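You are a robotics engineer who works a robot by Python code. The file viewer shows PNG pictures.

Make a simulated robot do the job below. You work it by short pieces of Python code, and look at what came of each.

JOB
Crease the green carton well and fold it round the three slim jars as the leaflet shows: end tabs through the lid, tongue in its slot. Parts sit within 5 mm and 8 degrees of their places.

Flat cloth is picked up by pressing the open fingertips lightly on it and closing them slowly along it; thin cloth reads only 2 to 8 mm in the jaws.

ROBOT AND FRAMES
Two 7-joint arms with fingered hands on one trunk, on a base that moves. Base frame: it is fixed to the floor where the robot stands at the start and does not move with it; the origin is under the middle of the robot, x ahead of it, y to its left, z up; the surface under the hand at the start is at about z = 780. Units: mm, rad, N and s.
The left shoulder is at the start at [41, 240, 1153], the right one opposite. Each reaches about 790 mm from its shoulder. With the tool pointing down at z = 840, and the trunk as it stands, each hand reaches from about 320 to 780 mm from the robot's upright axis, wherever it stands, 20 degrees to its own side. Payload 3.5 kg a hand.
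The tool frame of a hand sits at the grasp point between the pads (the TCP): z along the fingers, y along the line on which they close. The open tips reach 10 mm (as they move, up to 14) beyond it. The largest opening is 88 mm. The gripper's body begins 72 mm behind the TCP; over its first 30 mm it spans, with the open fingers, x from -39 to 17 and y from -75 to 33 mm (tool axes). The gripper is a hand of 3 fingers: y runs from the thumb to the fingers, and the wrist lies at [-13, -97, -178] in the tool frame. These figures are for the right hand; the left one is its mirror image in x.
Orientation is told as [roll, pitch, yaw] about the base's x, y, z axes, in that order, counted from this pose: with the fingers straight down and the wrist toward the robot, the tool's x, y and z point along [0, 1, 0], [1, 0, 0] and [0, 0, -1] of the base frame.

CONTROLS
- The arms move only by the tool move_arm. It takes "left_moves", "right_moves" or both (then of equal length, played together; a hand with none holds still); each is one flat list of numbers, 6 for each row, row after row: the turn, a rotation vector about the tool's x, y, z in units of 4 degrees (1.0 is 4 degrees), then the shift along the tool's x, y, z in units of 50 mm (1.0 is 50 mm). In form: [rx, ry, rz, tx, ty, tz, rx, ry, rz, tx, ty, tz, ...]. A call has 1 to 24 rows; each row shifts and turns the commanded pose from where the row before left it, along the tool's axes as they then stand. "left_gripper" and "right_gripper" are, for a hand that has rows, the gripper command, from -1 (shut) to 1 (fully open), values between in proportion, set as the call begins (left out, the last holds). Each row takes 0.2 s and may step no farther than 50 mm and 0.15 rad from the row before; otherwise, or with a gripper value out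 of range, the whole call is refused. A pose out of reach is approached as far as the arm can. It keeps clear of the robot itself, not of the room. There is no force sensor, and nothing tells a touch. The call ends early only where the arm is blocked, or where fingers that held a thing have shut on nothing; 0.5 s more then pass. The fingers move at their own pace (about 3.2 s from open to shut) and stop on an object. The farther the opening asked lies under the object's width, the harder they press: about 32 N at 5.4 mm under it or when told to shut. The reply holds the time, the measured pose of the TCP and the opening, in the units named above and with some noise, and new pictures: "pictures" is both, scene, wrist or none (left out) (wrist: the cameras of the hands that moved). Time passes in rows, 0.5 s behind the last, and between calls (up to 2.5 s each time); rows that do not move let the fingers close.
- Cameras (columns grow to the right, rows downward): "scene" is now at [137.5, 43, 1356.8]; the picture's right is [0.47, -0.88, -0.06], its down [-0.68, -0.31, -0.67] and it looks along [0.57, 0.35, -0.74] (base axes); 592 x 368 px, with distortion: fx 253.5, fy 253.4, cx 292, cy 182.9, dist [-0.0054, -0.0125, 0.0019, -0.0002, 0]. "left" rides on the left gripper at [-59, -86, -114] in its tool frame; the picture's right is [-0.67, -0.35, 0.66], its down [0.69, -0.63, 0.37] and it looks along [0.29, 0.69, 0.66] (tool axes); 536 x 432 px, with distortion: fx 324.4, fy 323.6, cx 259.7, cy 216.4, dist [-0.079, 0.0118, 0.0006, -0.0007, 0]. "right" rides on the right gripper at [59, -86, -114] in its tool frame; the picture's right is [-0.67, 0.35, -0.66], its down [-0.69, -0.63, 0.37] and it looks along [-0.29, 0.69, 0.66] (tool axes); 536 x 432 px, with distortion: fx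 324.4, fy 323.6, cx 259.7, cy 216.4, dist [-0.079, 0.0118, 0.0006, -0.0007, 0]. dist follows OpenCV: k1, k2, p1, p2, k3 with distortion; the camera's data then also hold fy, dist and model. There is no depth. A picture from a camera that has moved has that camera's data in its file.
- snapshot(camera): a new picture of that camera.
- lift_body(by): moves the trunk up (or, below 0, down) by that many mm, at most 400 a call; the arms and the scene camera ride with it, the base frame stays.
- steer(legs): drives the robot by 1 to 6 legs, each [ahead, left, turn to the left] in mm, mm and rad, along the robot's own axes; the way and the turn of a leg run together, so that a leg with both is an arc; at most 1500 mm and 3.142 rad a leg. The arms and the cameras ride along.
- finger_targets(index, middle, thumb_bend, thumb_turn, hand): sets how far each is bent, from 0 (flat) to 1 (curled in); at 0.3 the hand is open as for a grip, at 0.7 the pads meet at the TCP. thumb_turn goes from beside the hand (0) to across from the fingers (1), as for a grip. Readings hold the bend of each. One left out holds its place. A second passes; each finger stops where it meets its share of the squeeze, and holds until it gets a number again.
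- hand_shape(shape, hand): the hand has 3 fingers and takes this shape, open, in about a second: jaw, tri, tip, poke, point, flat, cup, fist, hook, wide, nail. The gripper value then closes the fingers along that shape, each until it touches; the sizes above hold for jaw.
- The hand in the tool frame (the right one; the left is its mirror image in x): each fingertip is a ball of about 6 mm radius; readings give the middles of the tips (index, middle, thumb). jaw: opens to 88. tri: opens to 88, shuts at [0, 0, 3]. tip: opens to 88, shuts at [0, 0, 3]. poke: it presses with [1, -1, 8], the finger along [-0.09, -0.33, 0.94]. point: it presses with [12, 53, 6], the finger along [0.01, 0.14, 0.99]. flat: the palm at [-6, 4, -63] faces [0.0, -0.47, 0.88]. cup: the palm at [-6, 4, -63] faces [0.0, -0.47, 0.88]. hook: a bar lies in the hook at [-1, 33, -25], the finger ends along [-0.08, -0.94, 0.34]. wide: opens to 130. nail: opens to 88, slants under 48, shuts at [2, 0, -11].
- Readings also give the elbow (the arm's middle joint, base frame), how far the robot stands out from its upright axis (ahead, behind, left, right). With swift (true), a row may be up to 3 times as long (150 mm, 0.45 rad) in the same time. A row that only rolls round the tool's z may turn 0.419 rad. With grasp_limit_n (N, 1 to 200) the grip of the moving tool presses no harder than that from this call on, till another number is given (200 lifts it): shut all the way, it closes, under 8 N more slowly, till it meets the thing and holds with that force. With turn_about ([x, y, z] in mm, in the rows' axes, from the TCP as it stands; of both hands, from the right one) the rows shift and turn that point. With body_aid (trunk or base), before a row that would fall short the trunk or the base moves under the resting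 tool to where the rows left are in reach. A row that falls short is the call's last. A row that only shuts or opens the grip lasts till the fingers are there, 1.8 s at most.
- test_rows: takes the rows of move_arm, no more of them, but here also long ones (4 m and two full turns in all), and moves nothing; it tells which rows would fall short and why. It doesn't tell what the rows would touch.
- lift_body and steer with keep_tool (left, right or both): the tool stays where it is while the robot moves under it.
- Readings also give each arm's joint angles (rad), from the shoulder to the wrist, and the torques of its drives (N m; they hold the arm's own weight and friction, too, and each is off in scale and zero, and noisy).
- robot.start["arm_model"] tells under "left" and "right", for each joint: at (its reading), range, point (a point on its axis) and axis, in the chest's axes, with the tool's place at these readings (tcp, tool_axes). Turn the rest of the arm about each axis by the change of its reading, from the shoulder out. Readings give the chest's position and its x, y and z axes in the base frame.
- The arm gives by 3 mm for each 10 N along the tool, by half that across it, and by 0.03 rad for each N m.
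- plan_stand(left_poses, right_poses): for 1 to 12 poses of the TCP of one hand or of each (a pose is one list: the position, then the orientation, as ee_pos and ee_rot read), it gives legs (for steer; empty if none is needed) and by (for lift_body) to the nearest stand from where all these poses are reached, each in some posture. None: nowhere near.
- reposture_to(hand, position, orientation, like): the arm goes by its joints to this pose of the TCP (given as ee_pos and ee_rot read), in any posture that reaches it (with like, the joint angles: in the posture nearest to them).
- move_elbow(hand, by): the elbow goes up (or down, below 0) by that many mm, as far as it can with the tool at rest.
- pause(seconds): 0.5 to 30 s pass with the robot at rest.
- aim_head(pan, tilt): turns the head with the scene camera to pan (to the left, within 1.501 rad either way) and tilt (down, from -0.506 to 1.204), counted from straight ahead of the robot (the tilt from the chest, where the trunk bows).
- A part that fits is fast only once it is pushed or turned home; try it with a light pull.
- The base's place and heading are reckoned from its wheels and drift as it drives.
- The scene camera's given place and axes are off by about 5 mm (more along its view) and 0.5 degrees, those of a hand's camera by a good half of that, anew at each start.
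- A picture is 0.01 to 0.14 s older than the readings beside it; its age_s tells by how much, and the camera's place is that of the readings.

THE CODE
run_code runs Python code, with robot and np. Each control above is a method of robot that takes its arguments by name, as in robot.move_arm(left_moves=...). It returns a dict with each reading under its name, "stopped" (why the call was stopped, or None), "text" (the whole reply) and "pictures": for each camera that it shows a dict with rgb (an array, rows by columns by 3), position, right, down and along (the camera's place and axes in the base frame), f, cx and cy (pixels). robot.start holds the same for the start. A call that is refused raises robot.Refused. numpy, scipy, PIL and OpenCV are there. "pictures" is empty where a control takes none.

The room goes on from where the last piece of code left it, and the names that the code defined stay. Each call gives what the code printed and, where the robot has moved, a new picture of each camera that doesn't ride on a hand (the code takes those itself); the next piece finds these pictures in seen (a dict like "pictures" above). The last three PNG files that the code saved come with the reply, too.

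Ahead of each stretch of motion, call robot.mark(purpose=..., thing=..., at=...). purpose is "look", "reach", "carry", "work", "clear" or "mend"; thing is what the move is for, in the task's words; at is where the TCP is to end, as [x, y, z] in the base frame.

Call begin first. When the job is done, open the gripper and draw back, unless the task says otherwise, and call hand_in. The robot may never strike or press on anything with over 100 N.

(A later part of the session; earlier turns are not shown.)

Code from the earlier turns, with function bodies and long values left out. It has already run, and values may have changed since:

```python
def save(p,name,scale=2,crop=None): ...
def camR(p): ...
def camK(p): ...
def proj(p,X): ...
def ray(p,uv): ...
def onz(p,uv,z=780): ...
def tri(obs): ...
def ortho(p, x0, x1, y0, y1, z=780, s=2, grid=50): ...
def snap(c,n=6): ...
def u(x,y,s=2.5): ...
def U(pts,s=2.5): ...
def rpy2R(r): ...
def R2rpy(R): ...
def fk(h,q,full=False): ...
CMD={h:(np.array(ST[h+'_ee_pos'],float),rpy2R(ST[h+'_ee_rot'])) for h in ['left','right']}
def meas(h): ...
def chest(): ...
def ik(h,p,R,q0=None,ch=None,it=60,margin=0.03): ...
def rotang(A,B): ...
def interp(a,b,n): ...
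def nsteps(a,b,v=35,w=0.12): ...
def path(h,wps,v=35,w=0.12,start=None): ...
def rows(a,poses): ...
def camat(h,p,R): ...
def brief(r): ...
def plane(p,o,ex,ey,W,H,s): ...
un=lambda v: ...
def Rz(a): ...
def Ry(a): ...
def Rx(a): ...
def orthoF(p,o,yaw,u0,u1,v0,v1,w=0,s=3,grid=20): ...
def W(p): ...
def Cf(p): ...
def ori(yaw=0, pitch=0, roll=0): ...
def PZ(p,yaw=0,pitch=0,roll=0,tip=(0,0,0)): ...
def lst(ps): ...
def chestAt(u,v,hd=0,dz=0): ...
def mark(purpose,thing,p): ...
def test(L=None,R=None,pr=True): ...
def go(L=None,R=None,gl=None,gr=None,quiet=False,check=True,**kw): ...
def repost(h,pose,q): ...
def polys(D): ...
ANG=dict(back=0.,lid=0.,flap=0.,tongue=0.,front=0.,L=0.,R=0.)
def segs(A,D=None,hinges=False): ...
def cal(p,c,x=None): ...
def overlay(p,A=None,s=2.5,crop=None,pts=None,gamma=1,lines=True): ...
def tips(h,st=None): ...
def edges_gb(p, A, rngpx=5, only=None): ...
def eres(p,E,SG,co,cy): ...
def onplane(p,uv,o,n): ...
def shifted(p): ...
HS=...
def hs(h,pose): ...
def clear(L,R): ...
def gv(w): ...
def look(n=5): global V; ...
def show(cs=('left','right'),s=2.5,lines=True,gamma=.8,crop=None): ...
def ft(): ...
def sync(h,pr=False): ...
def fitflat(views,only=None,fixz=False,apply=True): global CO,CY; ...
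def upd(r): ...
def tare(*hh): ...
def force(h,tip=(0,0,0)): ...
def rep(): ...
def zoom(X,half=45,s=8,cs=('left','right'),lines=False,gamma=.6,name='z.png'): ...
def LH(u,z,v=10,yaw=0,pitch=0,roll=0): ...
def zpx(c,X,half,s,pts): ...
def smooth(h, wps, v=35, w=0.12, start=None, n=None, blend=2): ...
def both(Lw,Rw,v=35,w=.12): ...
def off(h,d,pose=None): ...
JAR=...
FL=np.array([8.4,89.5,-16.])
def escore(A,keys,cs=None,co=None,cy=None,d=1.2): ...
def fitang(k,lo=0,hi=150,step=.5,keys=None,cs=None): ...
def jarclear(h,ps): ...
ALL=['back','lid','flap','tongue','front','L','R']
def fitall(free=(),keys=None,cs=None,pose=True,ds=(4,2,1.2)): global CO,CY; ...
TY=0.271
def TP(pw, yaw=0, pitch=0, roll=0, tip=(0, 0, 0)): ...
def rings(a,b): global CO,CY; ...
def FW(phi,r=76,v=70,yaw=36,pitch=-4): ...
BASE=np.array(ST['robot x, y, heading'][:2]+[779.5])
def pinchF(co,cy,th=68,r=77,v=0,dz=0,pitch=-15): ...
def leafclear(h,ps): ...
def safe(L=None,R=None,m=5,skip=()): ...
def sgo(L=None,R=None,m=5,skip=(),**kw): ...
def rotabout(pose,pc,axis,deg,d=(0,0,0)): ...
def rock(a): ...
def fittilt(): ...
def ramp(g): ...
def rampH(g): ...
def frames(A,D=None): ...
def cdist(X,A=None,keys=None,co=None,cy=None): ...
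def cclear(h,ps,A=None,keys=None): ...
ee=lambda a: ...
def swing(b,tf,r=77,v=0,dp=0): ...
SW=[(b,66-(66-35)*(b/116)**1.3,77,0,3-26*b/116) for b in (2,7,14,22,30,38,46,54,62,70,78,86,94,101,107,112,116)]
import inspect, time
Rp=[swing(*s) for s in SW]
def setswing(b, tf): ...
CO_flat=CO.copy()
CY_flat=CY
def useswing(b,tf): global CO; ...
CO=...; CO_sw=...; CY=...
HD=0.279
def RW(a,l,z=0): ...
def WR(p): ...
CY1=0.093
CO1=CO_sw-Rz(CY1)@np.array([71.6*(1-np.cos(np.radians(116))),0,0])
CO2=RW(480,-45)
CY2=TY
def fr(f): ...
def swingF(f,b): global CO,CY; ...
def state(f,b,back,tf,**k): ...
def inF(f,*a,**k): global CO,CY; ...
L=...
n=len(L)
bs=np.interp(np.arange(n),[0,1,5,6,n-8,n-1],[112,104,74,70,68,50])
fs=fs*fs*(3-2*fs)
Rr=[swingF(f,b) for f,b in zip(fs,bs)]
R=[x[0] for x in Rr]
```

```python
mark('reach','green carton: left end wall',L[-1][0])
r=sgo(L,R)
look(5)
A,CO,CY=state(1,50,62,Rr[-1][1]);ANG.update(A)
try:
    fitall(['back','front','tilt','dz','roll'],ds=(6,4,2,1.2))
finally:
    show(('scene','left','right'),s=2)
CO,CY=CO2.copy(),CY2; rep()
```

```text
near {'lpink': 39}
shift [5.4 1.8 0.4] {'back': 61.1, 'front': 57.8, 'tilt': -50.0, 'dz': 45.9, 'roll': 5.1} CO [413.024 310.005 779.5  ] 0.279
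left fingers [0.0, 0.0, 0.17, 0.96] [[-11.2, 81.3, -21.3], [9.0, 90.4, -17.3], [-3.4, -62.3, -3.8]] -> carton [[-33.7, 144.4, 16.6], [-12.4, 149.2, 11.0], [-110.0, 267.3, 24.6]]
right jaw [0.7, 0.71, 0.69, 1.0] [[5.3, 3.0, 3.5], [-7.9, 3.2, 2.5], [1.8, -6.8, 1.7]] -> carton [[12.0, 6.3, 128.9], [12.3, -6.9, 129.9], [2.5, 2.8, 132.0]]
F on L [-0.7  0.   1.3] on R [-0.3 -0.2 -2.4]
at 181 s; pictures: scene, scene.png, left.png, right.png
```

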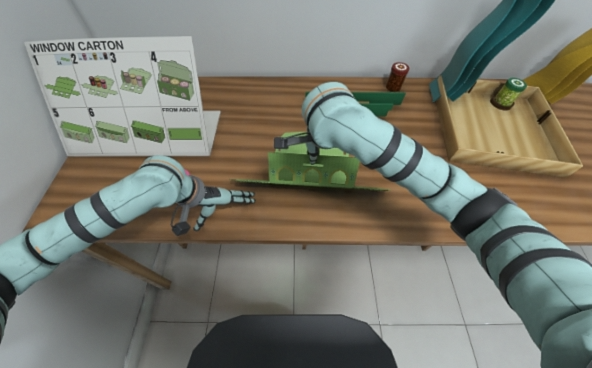

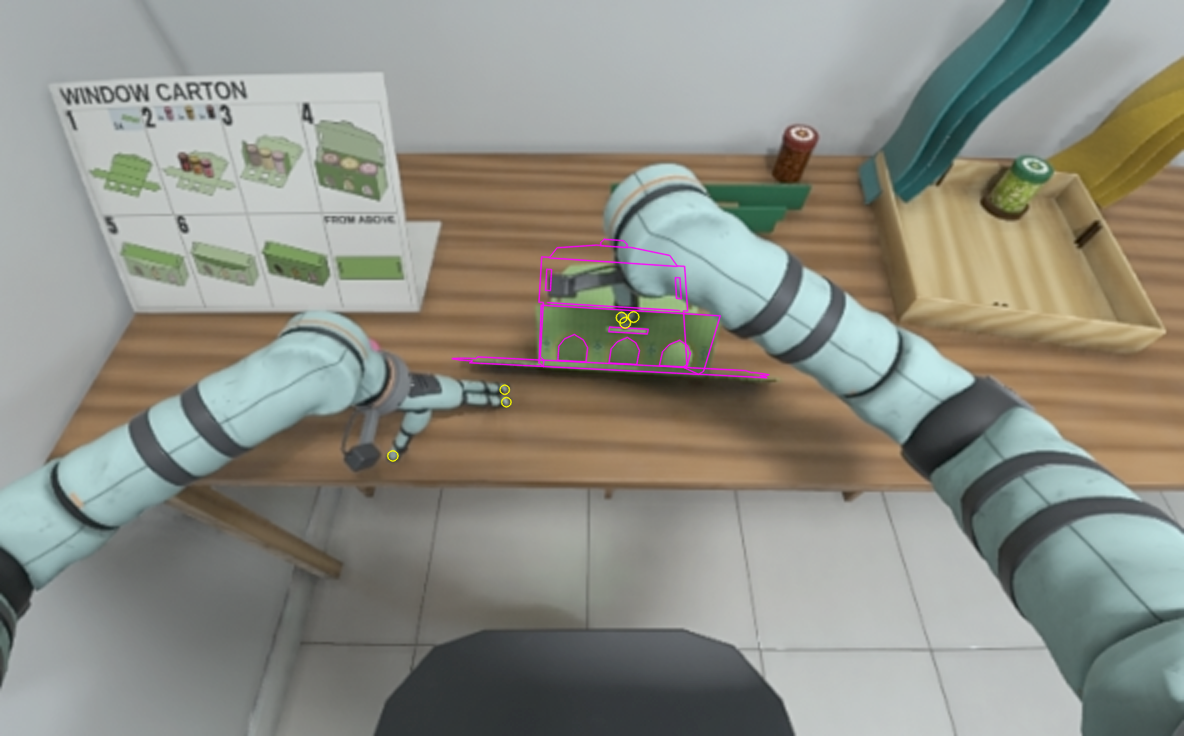

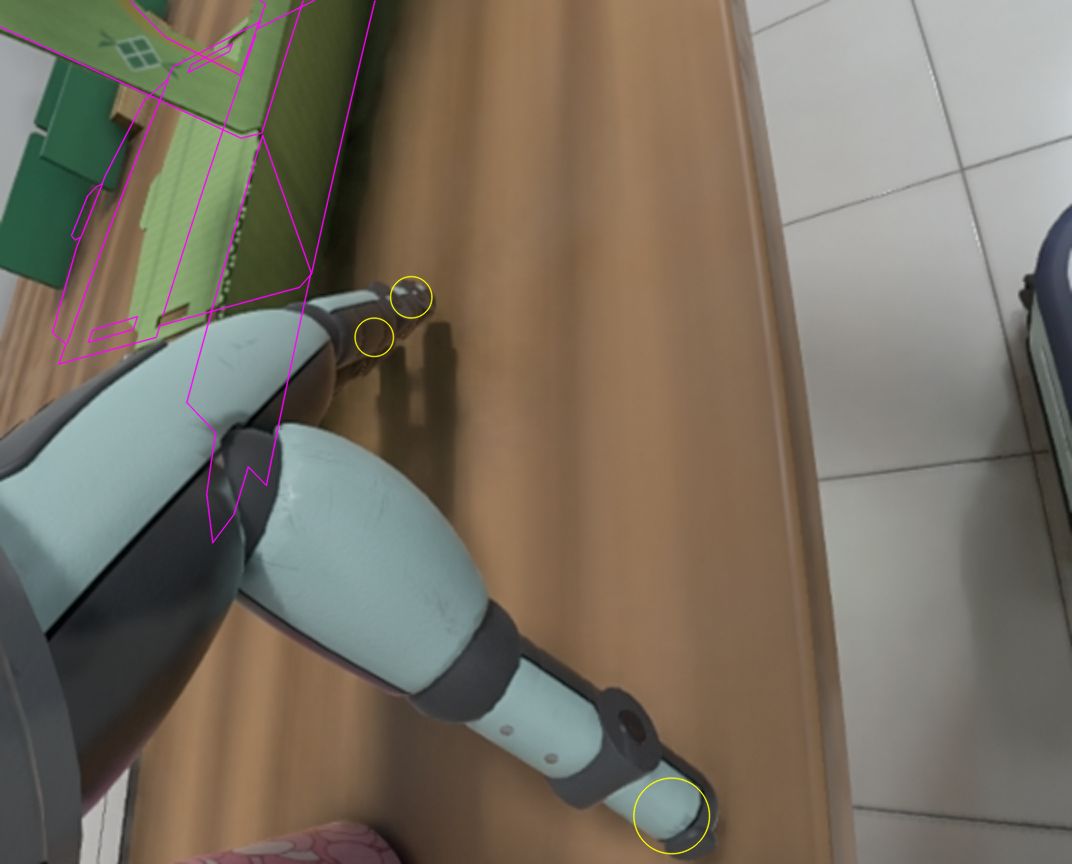

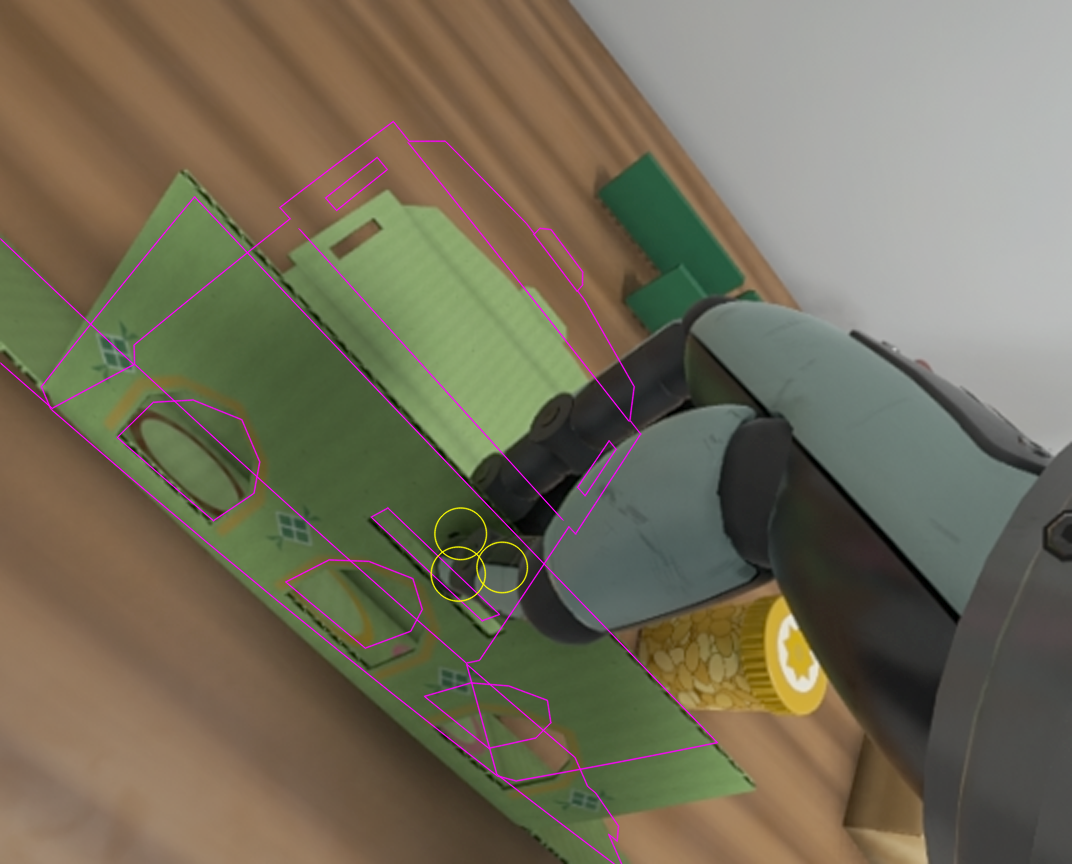

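```python
from scipy.optimize import differential_evolution as DE
def gfit(mk,bounds,keys=None,cs=None,d=2.5,it=25,pop=10,seed=0):
    # mk(x)->(A,co,cy)
    def f(x,d):
        A,co,cy=mk(x);return -escore(A,keys or ALL,cs,co,cy,d).sum()
    r=DE(f,bounds,args=(d,),maxiter=it,popsize=pop,seed=seed,polish=False,tol=1e-4)
    x=r.x
    for dd in (2,1.2):
        best=f(x,dd);st=1.
        while st>.15:
            imp=False
            for i in range(len(x)):
                for s in (1,-1):
                    y=x.copy();y[i]+=s*st;v=f(y,dd)
                    if v<best: best,x,imp=v,y,True
            if not imp: st/=2
    return x,-best
def mk(x):
    b=x[3];cy=CY2+np.radians(x[2]*.5);co=CO2+Rz(CY2)@np.r_[x[:2],0]+Rz(cy)@np.array([71.6*(1-np.cos(np.radians(b))),0,0])
    return dict(back=b+x[4],lid=0,flap=0,tongue=0,front=x[5]-b,L=0,R=0,tilt=-b,dz=71.6*np.sin(np.radians(b))+x[6],roll=0),co,cy
t=time.time();x,s=gfit(mk,[(-20,10),(-10,10),(-8,8),(45,68),(-2,4),(95,120),(-1,4)],d=4,it=30);print(x.round(1),s,time.time()-t)
def showas(A,co,cy,*a,**k):
    global CO,CY
    s=(CO,CY,dict(ANG));CO,CY=co,cy;ANG.update(A);show(*a,**k);CO,CY=s[:2];ANG.update(s[2])
showas(*mk(x),('scene','left','right'),s=2)
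```

```text
[ -2.6  -0.9  -6.4  50.6  -1.5 107.9   2.2] 26712.070518854143 10.021640539169312
at 181 s; pictures: scene.png, left.png, right.png
```

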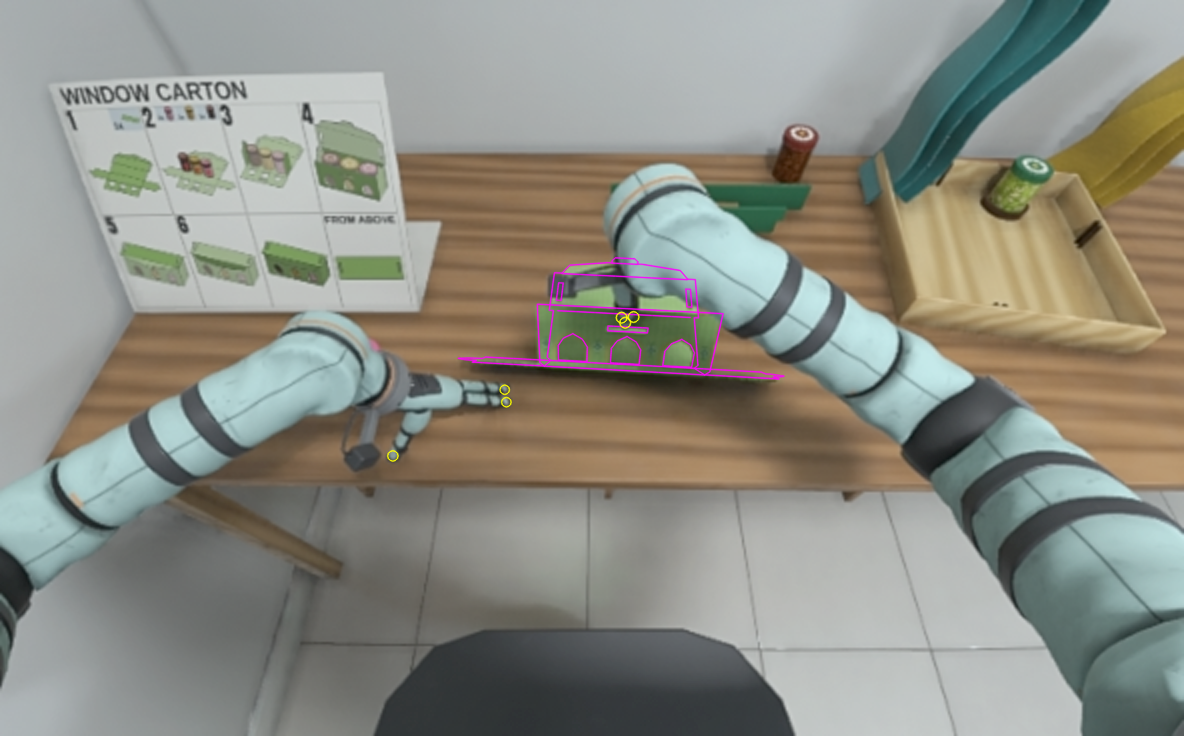

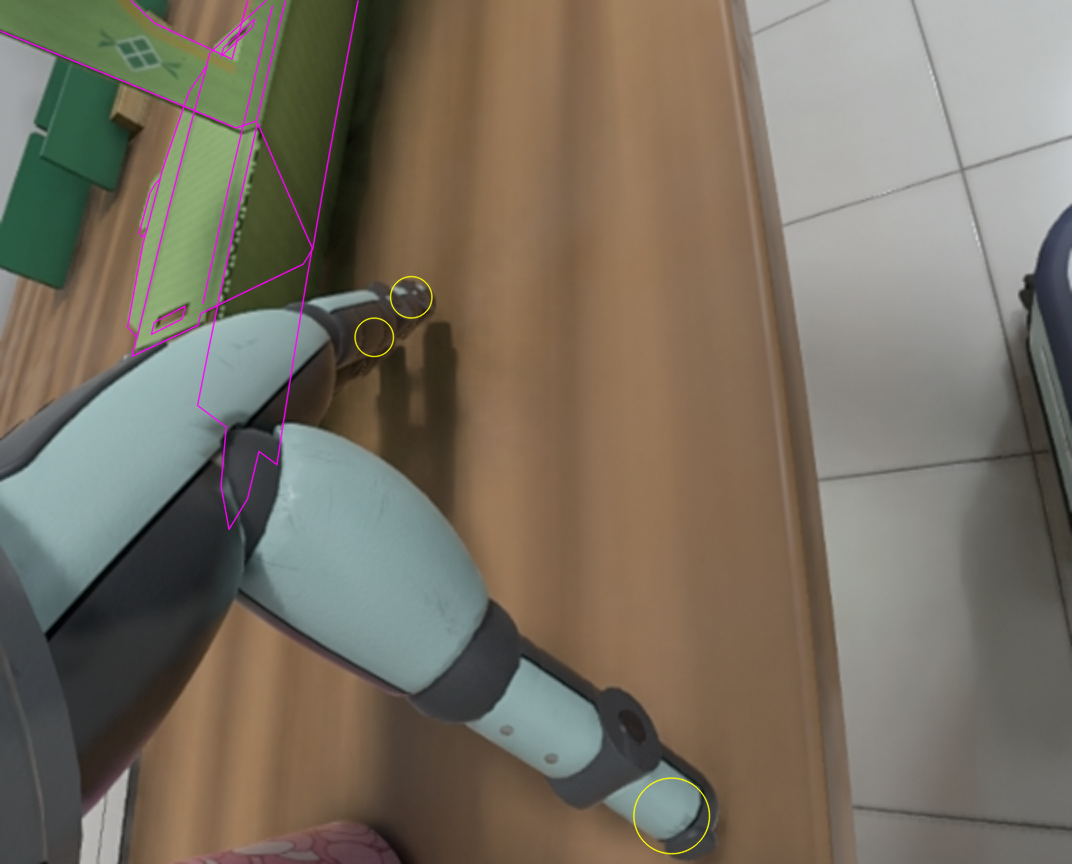

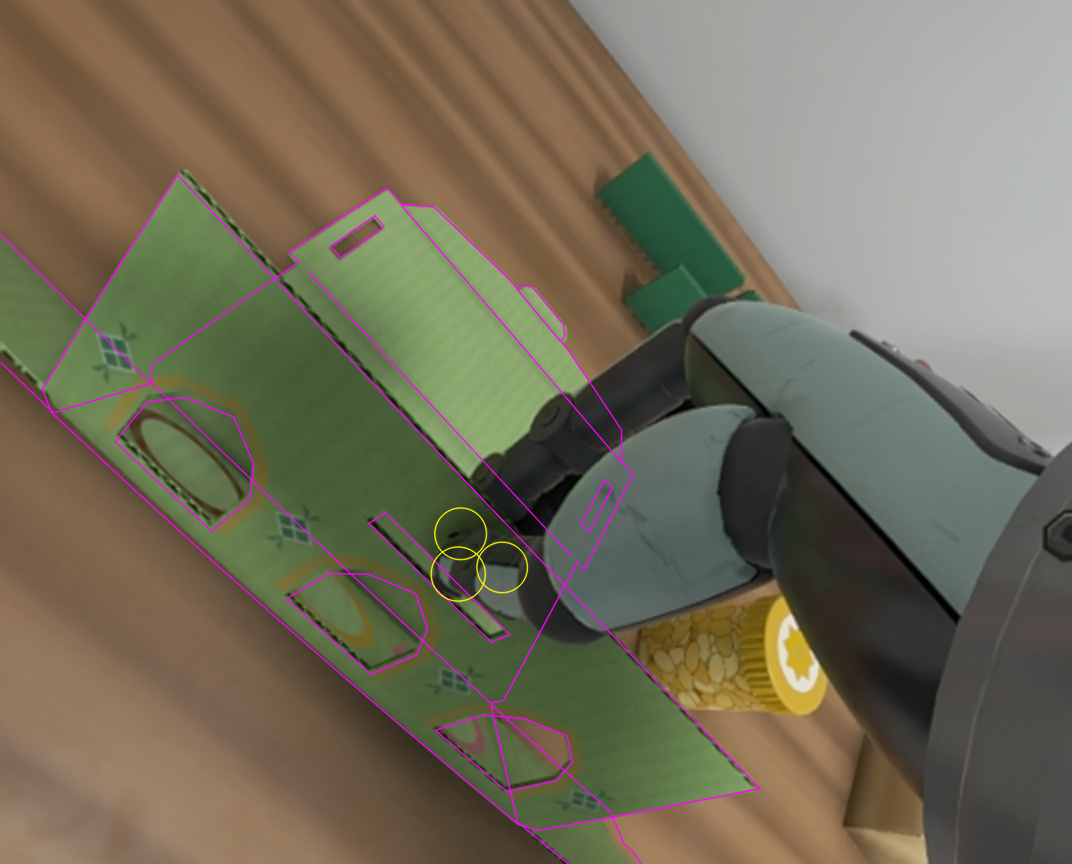

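```python
bs=[46,39,31,23,15,9,4,0]
R=[swingF(1,b)[0] for b in bs]
L=smooth('left',[PZ([-2,152,9],-60,8,tip=FL)],n=4)
mark('work','green carton: set the base down with the left end wall on the fingers',R[-1][0])
r=sgo(L,R)
look(5);rep()
def mk(x):
    b=x[3];cy=CY2+np.radians(x[2]*.5);co=CO2+Rz(CY2)@np.r_[x[:2],0]
    return dict(back=x[4],lid=0,flap=0,tongue=0,front=x[5],L=x[7],R=0,tilt=b,dz=x[6],roll=0),co,cy
x,s=gfit(mk,[(-10,10),(-10,10),(-10,8),(-3,3),(30,70),(60,72),(0,3),(10,45)],d=4,it=30);print(x.round(1),s)
showas(*mk(x),('scene','left','right'),s=2)
```

```text
left fingers [0.0, 0.0, 0.17, 0.96] [[-11.2, 81.3, -21.3], [9.0, 88.5, -15.4], [-3.4, -62.3, -3.8]] -> carton [[-23.0, 148.8, 13.8], [-2.3, 153.3, 6.9], [-88.2, 278.1, 16.6]]
right jaw [0.7, 0.72, 0.69, 1.0] [[5.3, 3.0, 3.5], [-8.9, 1.4, 2.2], [1.8, -6.8, 1.7]] -> carton [[-62.7, 6.3, 71.6], [-64.8, -7.9, 72.3], [-72.5, 2.8, 69.8]]
F on L [-0.1 -1.2 -0.1] on R [-3.2  0.1  2.5]
[ 10.1 -10.3  -9.3   0.8  67.8  66.5   1.6  23.4] 12008.674042618035
at 184 s; pictures: scene, scene.png, left.png, right.png
```

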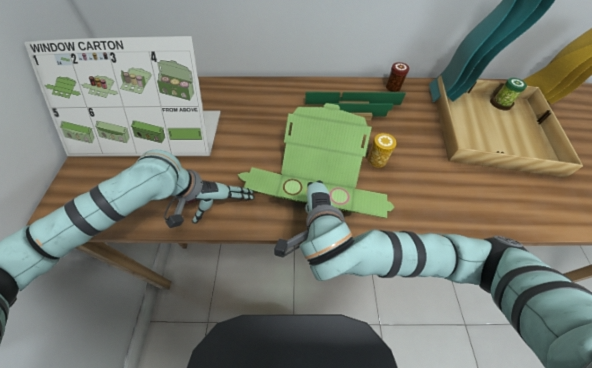

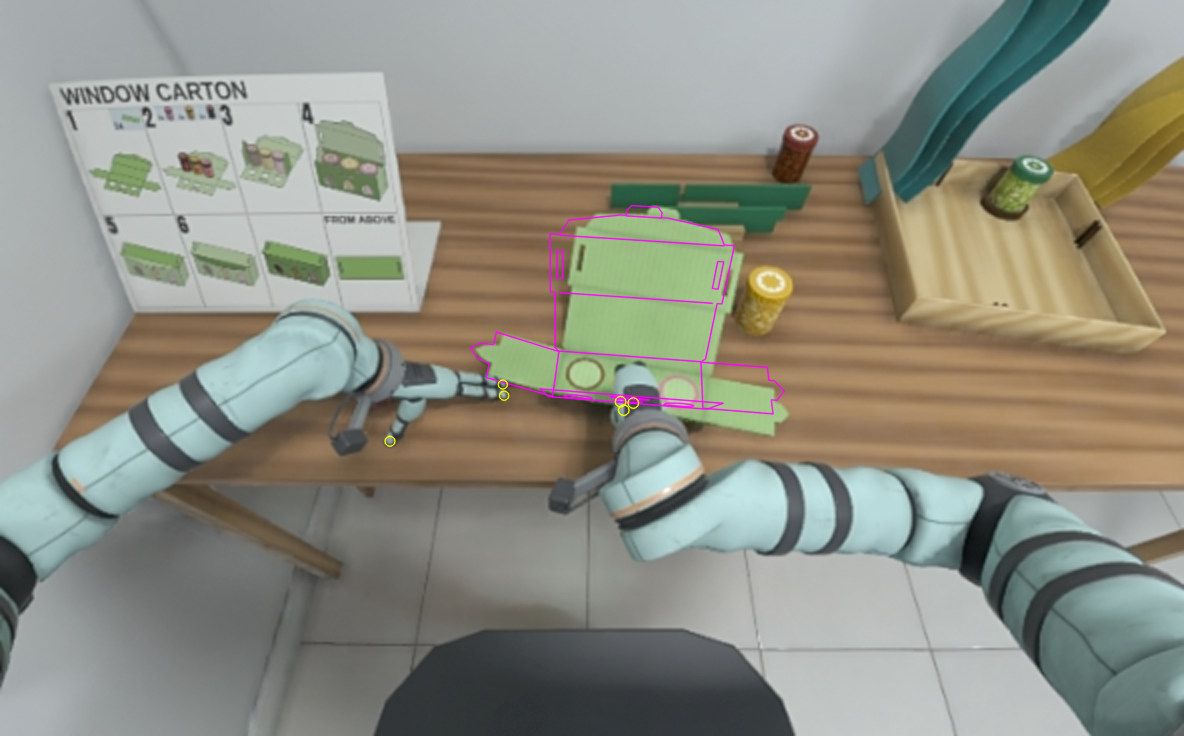

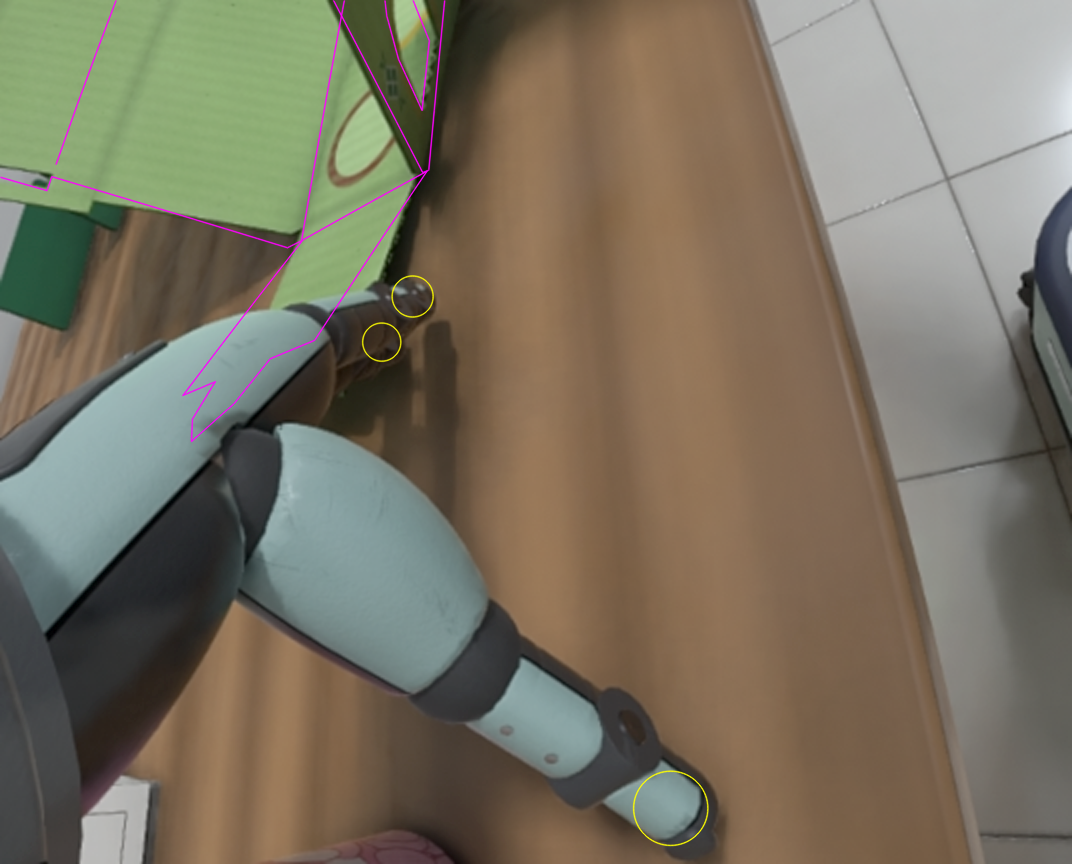

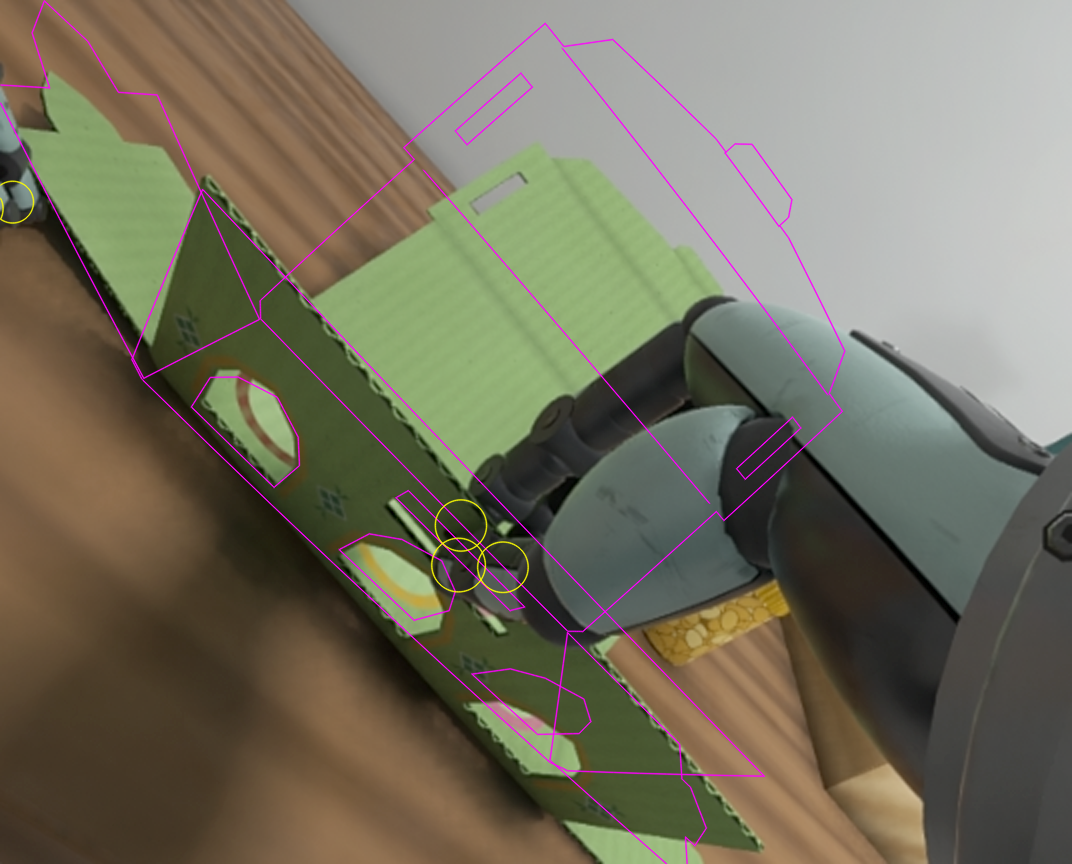

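```python
def mk(x):
    b=x[3];cy=CY2+np.radians(x[2]*.5);co=CO2+Rz(CY2)@np.r_[x[:2],0]
    return dict(back=x[4],lid=0,flap=0,tongue=0,front=x[5],L=x[7],R=0,tilt=b,dz=x[6],roll=x[8]*.5),co,cy
x,s=gfit(mk,[(-8,8),(-22,-5),(-28,-14),(-4,3),(42,58),(62,72),(0,6),(0,10),(-1,5)],d=4,it=50);print(x.round(1),s)
showas(*mk(x),('scene','left','right'),s=2)
```

```text
[  1.9 -14.8 -24.2  -2.1  48.1  61.5   2.3   9.5   0.5] 32997.32068365995
at 184 s; pictures: scene.png, left.png, right.png
```

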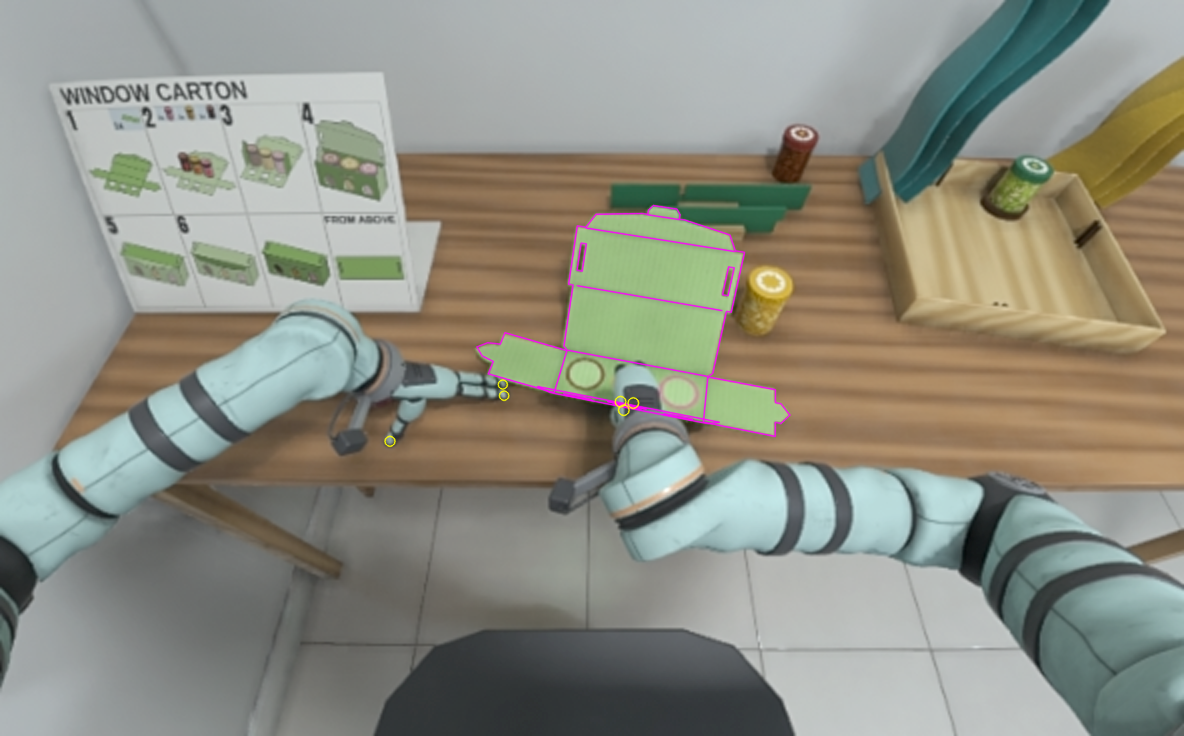

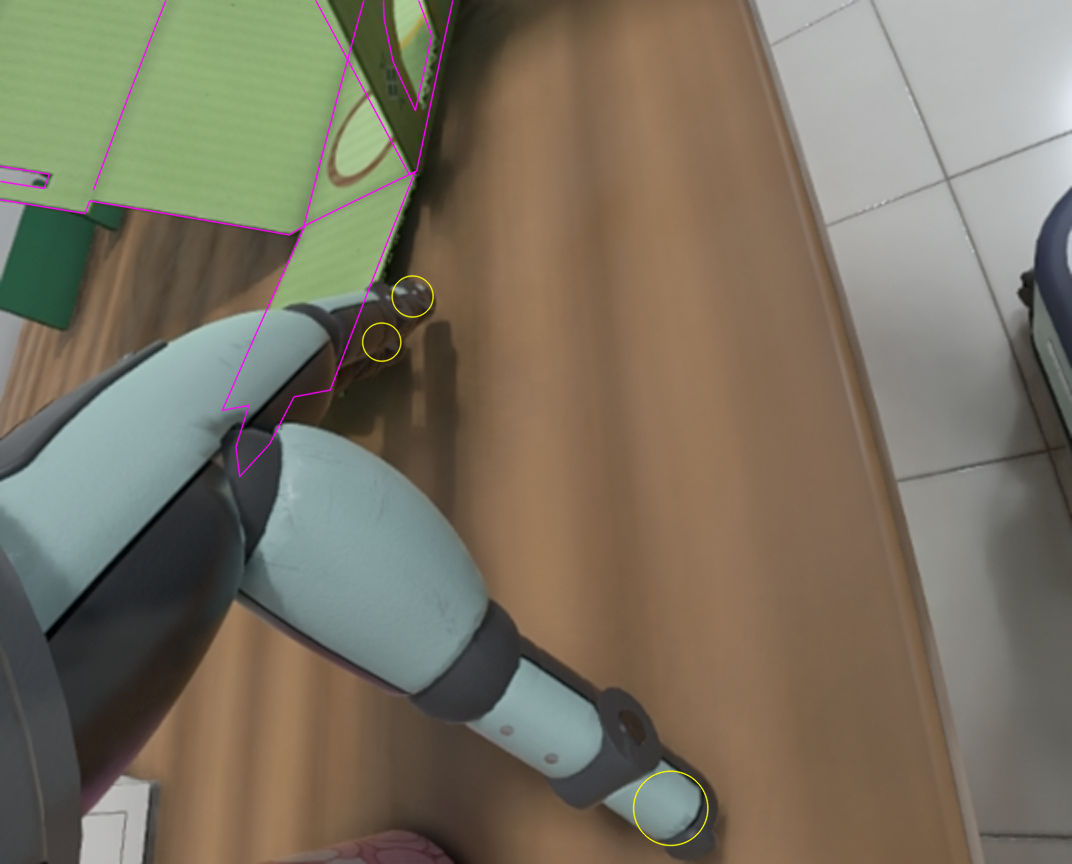

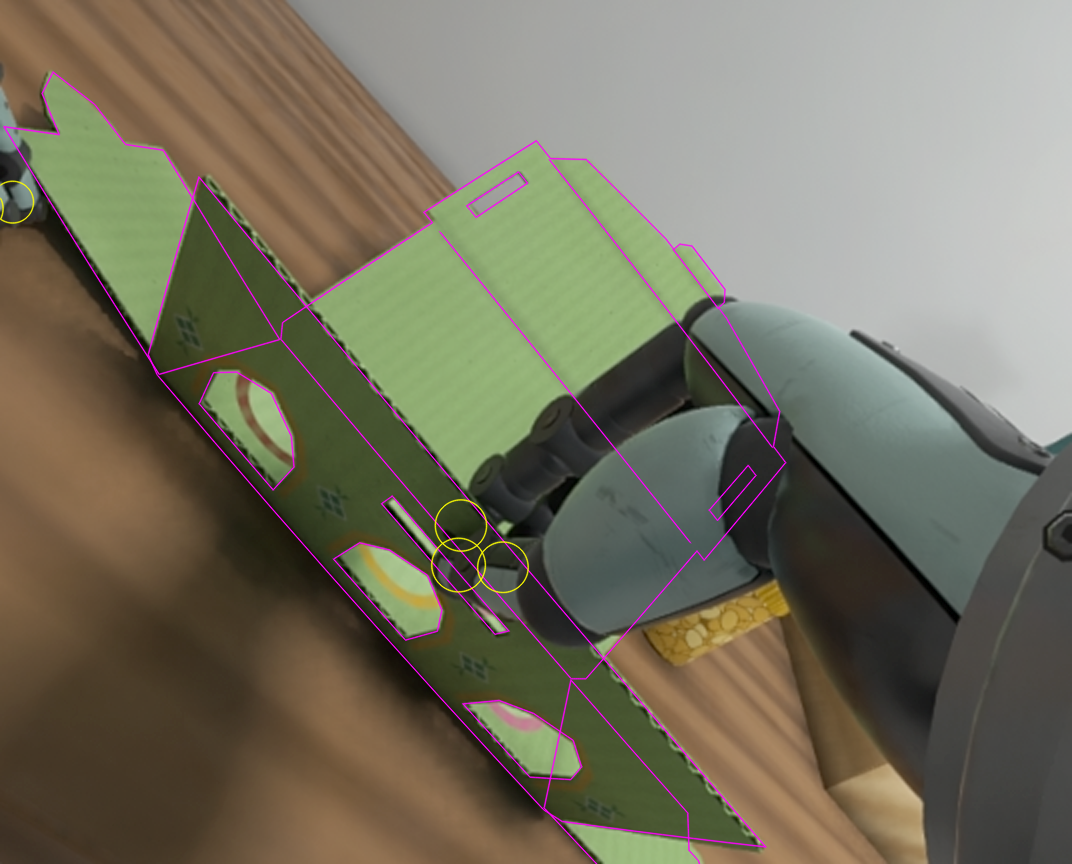

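```python
A,CO,CY=mk(x);ANG.update(A)
def pinchF2(th,r,yaw=0,v=0,dp=3): return PZ([-35.8-r*np.cos(np.radians(th)),v,1+r*np.sin(np.radians(th))],yaw,th-90+dp)
tare('right')
R=[pinchF2(th,r,y) for th,r,y in [(65,76.5,11),(70,75,10),(76,74,8),(82,73,7),(87,72,6),(88,71.5,6)]]
L=[PZ([u,v,8.5],-48,7,tip=FL) for u,v in [(-39,163),(-38,164),(-37,165),(-35,166),(-31,168),(-27,170)]]
mark('work','green carton: hold it down by the front wall, fingertip under the left end wall',L[-1][0])
r=sgo(L,R)
look(5);rep()
def lfit(free,rng=None,d=3,it=30,pose=(5,5,5),pr=True,**kw):
    # global-ish fit around the present estimate; free: dict key->(lo,hi)
    global CO,CY
    ks=list(free);co0,cy0,A0=CO.copy(),CY,dict(ANG)
    def mk(x): return {**A0,**dict(zip(ks,map(float,x[3:])))},co0+Rz(cy0)@np.r_[x[:2],0],cy0+np.radians(x[2]*.5)
    x,s=gfit(mk,[(-pose[0],pose[0]),(-pose[1],pose[1]),(-2*pose[2],2*pose[2])]+[free[k] for k in ks],d=d,it=it,**kw)
    A,CO,CY=mk(x);ANG.update(A)
    if pr: print('shift',x[:2].round(1),'yaw',round(x[2]/2,1),{k:round(ANG[k],1) for k in ks},'score',round(s))
ANG.update(roll=0)
lfit(dict(back=(42,54),front=(70,92),L=(0,25),tilt=(-3,3),dz=(0,3)),pose=(10,6,6),d=4)
show(('scene','left','right'),s=2)
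```

```text
near {'lpink': 31}
left fingers [0.0, 0.01, 0.17, 0.96] [[-11.2, 81.3, -21.3], [8.1, 88.2, -14.2], [-3.4, -62.3, -3.8]] -> carton [[-48.7, 162.8, 14.5], [-30.3, 171.2, 6.5], [-139.5, 275.6, 14.6]]
right jaw [0.7, 0.71, 0.69, 1.0] [[5.3, 3.0, 3.5], [-9.4, 1.2, 2.6], [0.6, -7.0, 2.2]] -> carton [[-36.6, 6.9, 72.2], [-36.9, -7.9, 73.2], [-46.1, 1.2, 73.7]]
F on L [ 1.  -2.6 -1.6] on R [ 0.1 -0.8  2.4]
shift [ 8.7 -0.6] yaw -0.3 {'back': 49.1, 'front': 78.6, 'L': 10.9, 'tilt': -1.9, 'dz': -0.0} score 33290
at 186 s; pictures: scene, scene.png, left.png, right.png
```

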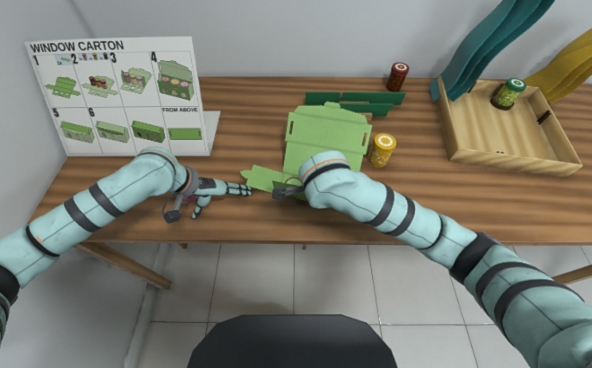

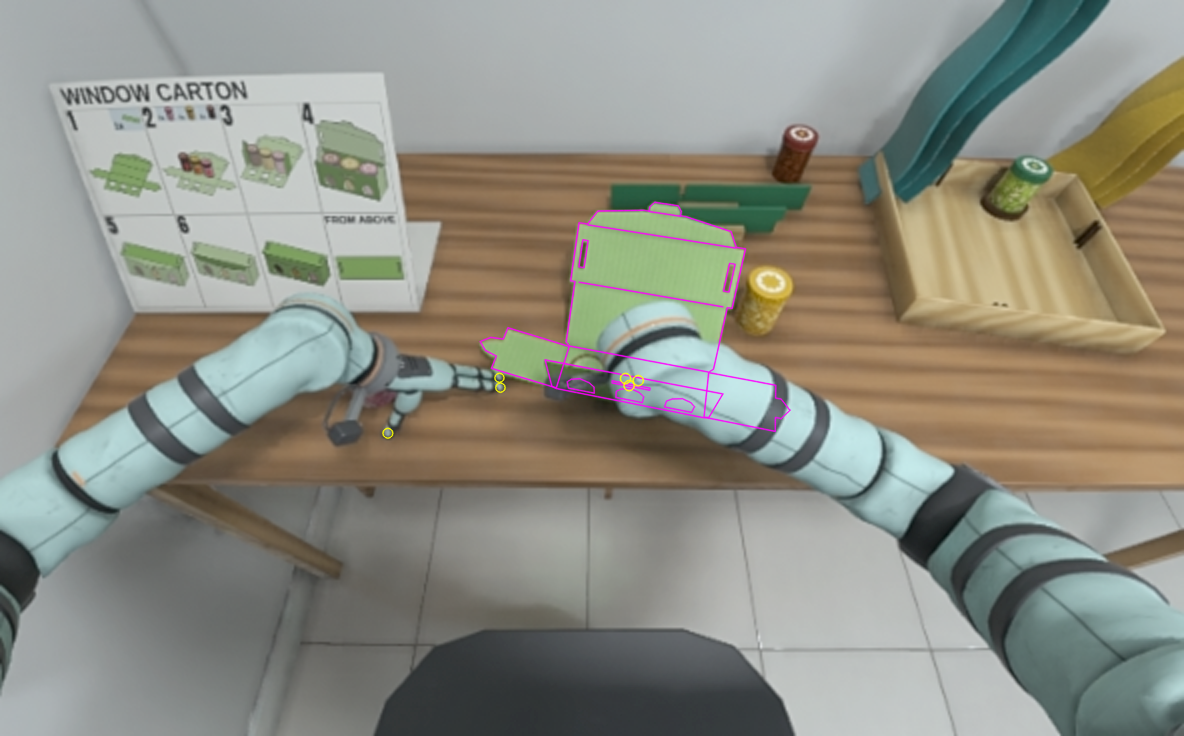

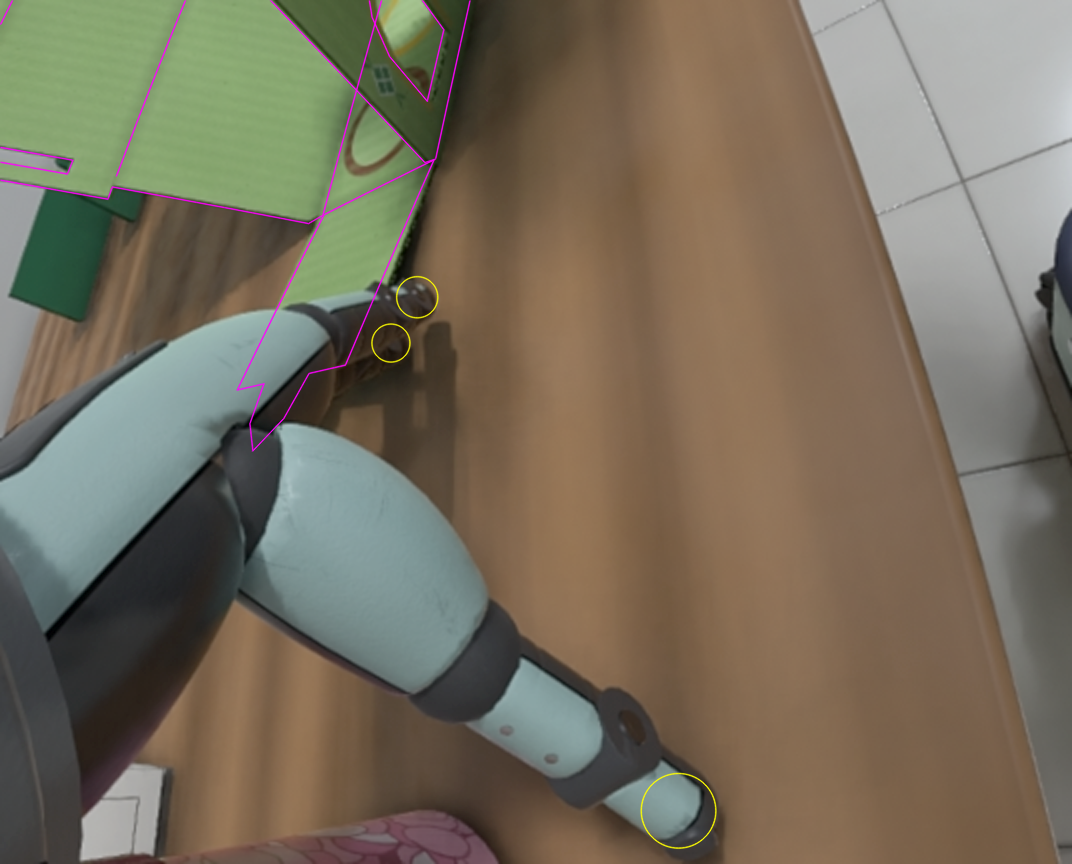

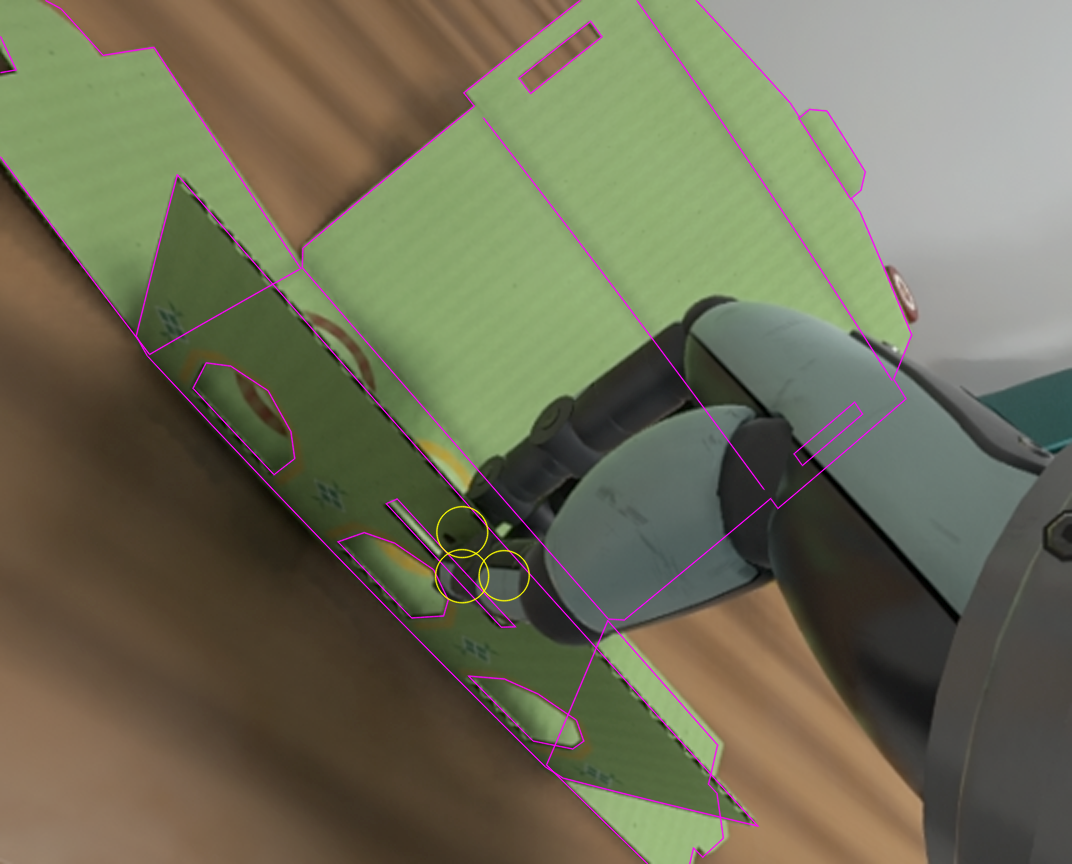

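```python
R=[pinchF2(th,r,y) for th,r,y in [(81,72,5),(82,70,4),(85,68,3),(88,67.5,3)]]
r=sgo(None,R,gr=-1,grasp_limit_n=30)
rep()
```

```text
left fingers [0.0, 0.0, 0.17, 0.96] [[-11.2, 81.3, -21.3], [9.2, 88.2, -14.1], [-3.4, -62.3, -3.8]] -> carton [[-58.2, 163.1, 14.4], [-39.1, 172.4, 6.3], [-149.7, 275.4, 14.6]]
right jaw [0.71, 0.72, 0.69, 1.0] [[5.2, 2.4, 3.0], [-9.4, 1.2, 2.6], [0.6, -5.6, 2.2]] -> carton [[-37.0, 6.7, 72.3], [-37.4, -7.9, 72.6], [-44.7, 1.7, 73.2]]
F on L [ 0.8 -1.3 -0.4] on R [ 0.4 -1.1 12.7]
at 187 s; pictures: scene
```

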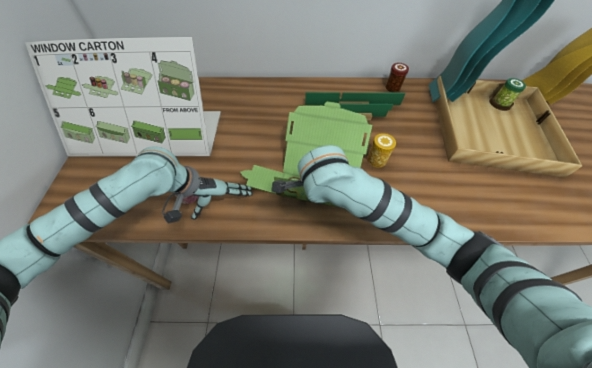

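```python
def EW(s,a,r,u,yaw,pitch,tip,o=0,roll=0):
    a=np.radians(a);return PZ([u,s*(96.2+r*np.cos(a)+o*np.sin(a)),1+r*np.sin(a)-o*np.cos(a)],yaw,pitch,roll,tip=tip)
L=[EW(1,a,r,u,y,p,FL) for a,r,u,y,p in [(6,76,-32,-49,6),(8,77,-27,-51,5),(13,77,-23,-53,3),(21,76,-22,-55,0),(30,75,-22,-57,-2),(38,74,-22,-59,-3)]]
mark('work','green carton: crease the left end wall',L[-1][0])
r=sgo(L,None)
look(5);rep()
lfit(dict(back=(44,54),front=(80,92),L=(10,55),tilt=(-3,6),dz=(0,2)),pose=(4,4,5),d=4)
show(('scene','left','right'),s=2)
```

```text
near {'lpink': 15}
left fingers [0.0, 0.01, 0.17, 0.96] [[-11.2, 81.3, -21.3], [9.5, 87.1, -13.9], [-3.4, -62.3, -3.8]] -> carton [[-45.4, 151.6, 51.4], [-24.5, 157.0, 44.2], [-112.1, 277.8, 26.5]]
right jaw [0.71, 0.72, 0.69, 1.0] [[5.2, 2.4, 3.0], [-11.6, 0.5, 1.6], [0.6, -5.6, 2.2]] -> carton [[-37.2, 7.4, 73.5], [-38.2, -9.4, 74.8], [-44.9, 2.4, 74.4]]
F on L [ 1.2 -3.  -2.5] on R [-0.1 -0.8 12.3]
shift [ 2.6 -3. ] yaw -1.8 {'back': 48.9, 'front': 83.1, 'L': 42.8, 'tilt': -2.2, 'dz': 1.6} score 36000
at 189 s; pictures: scene, scene.png, left.png, right.png
```

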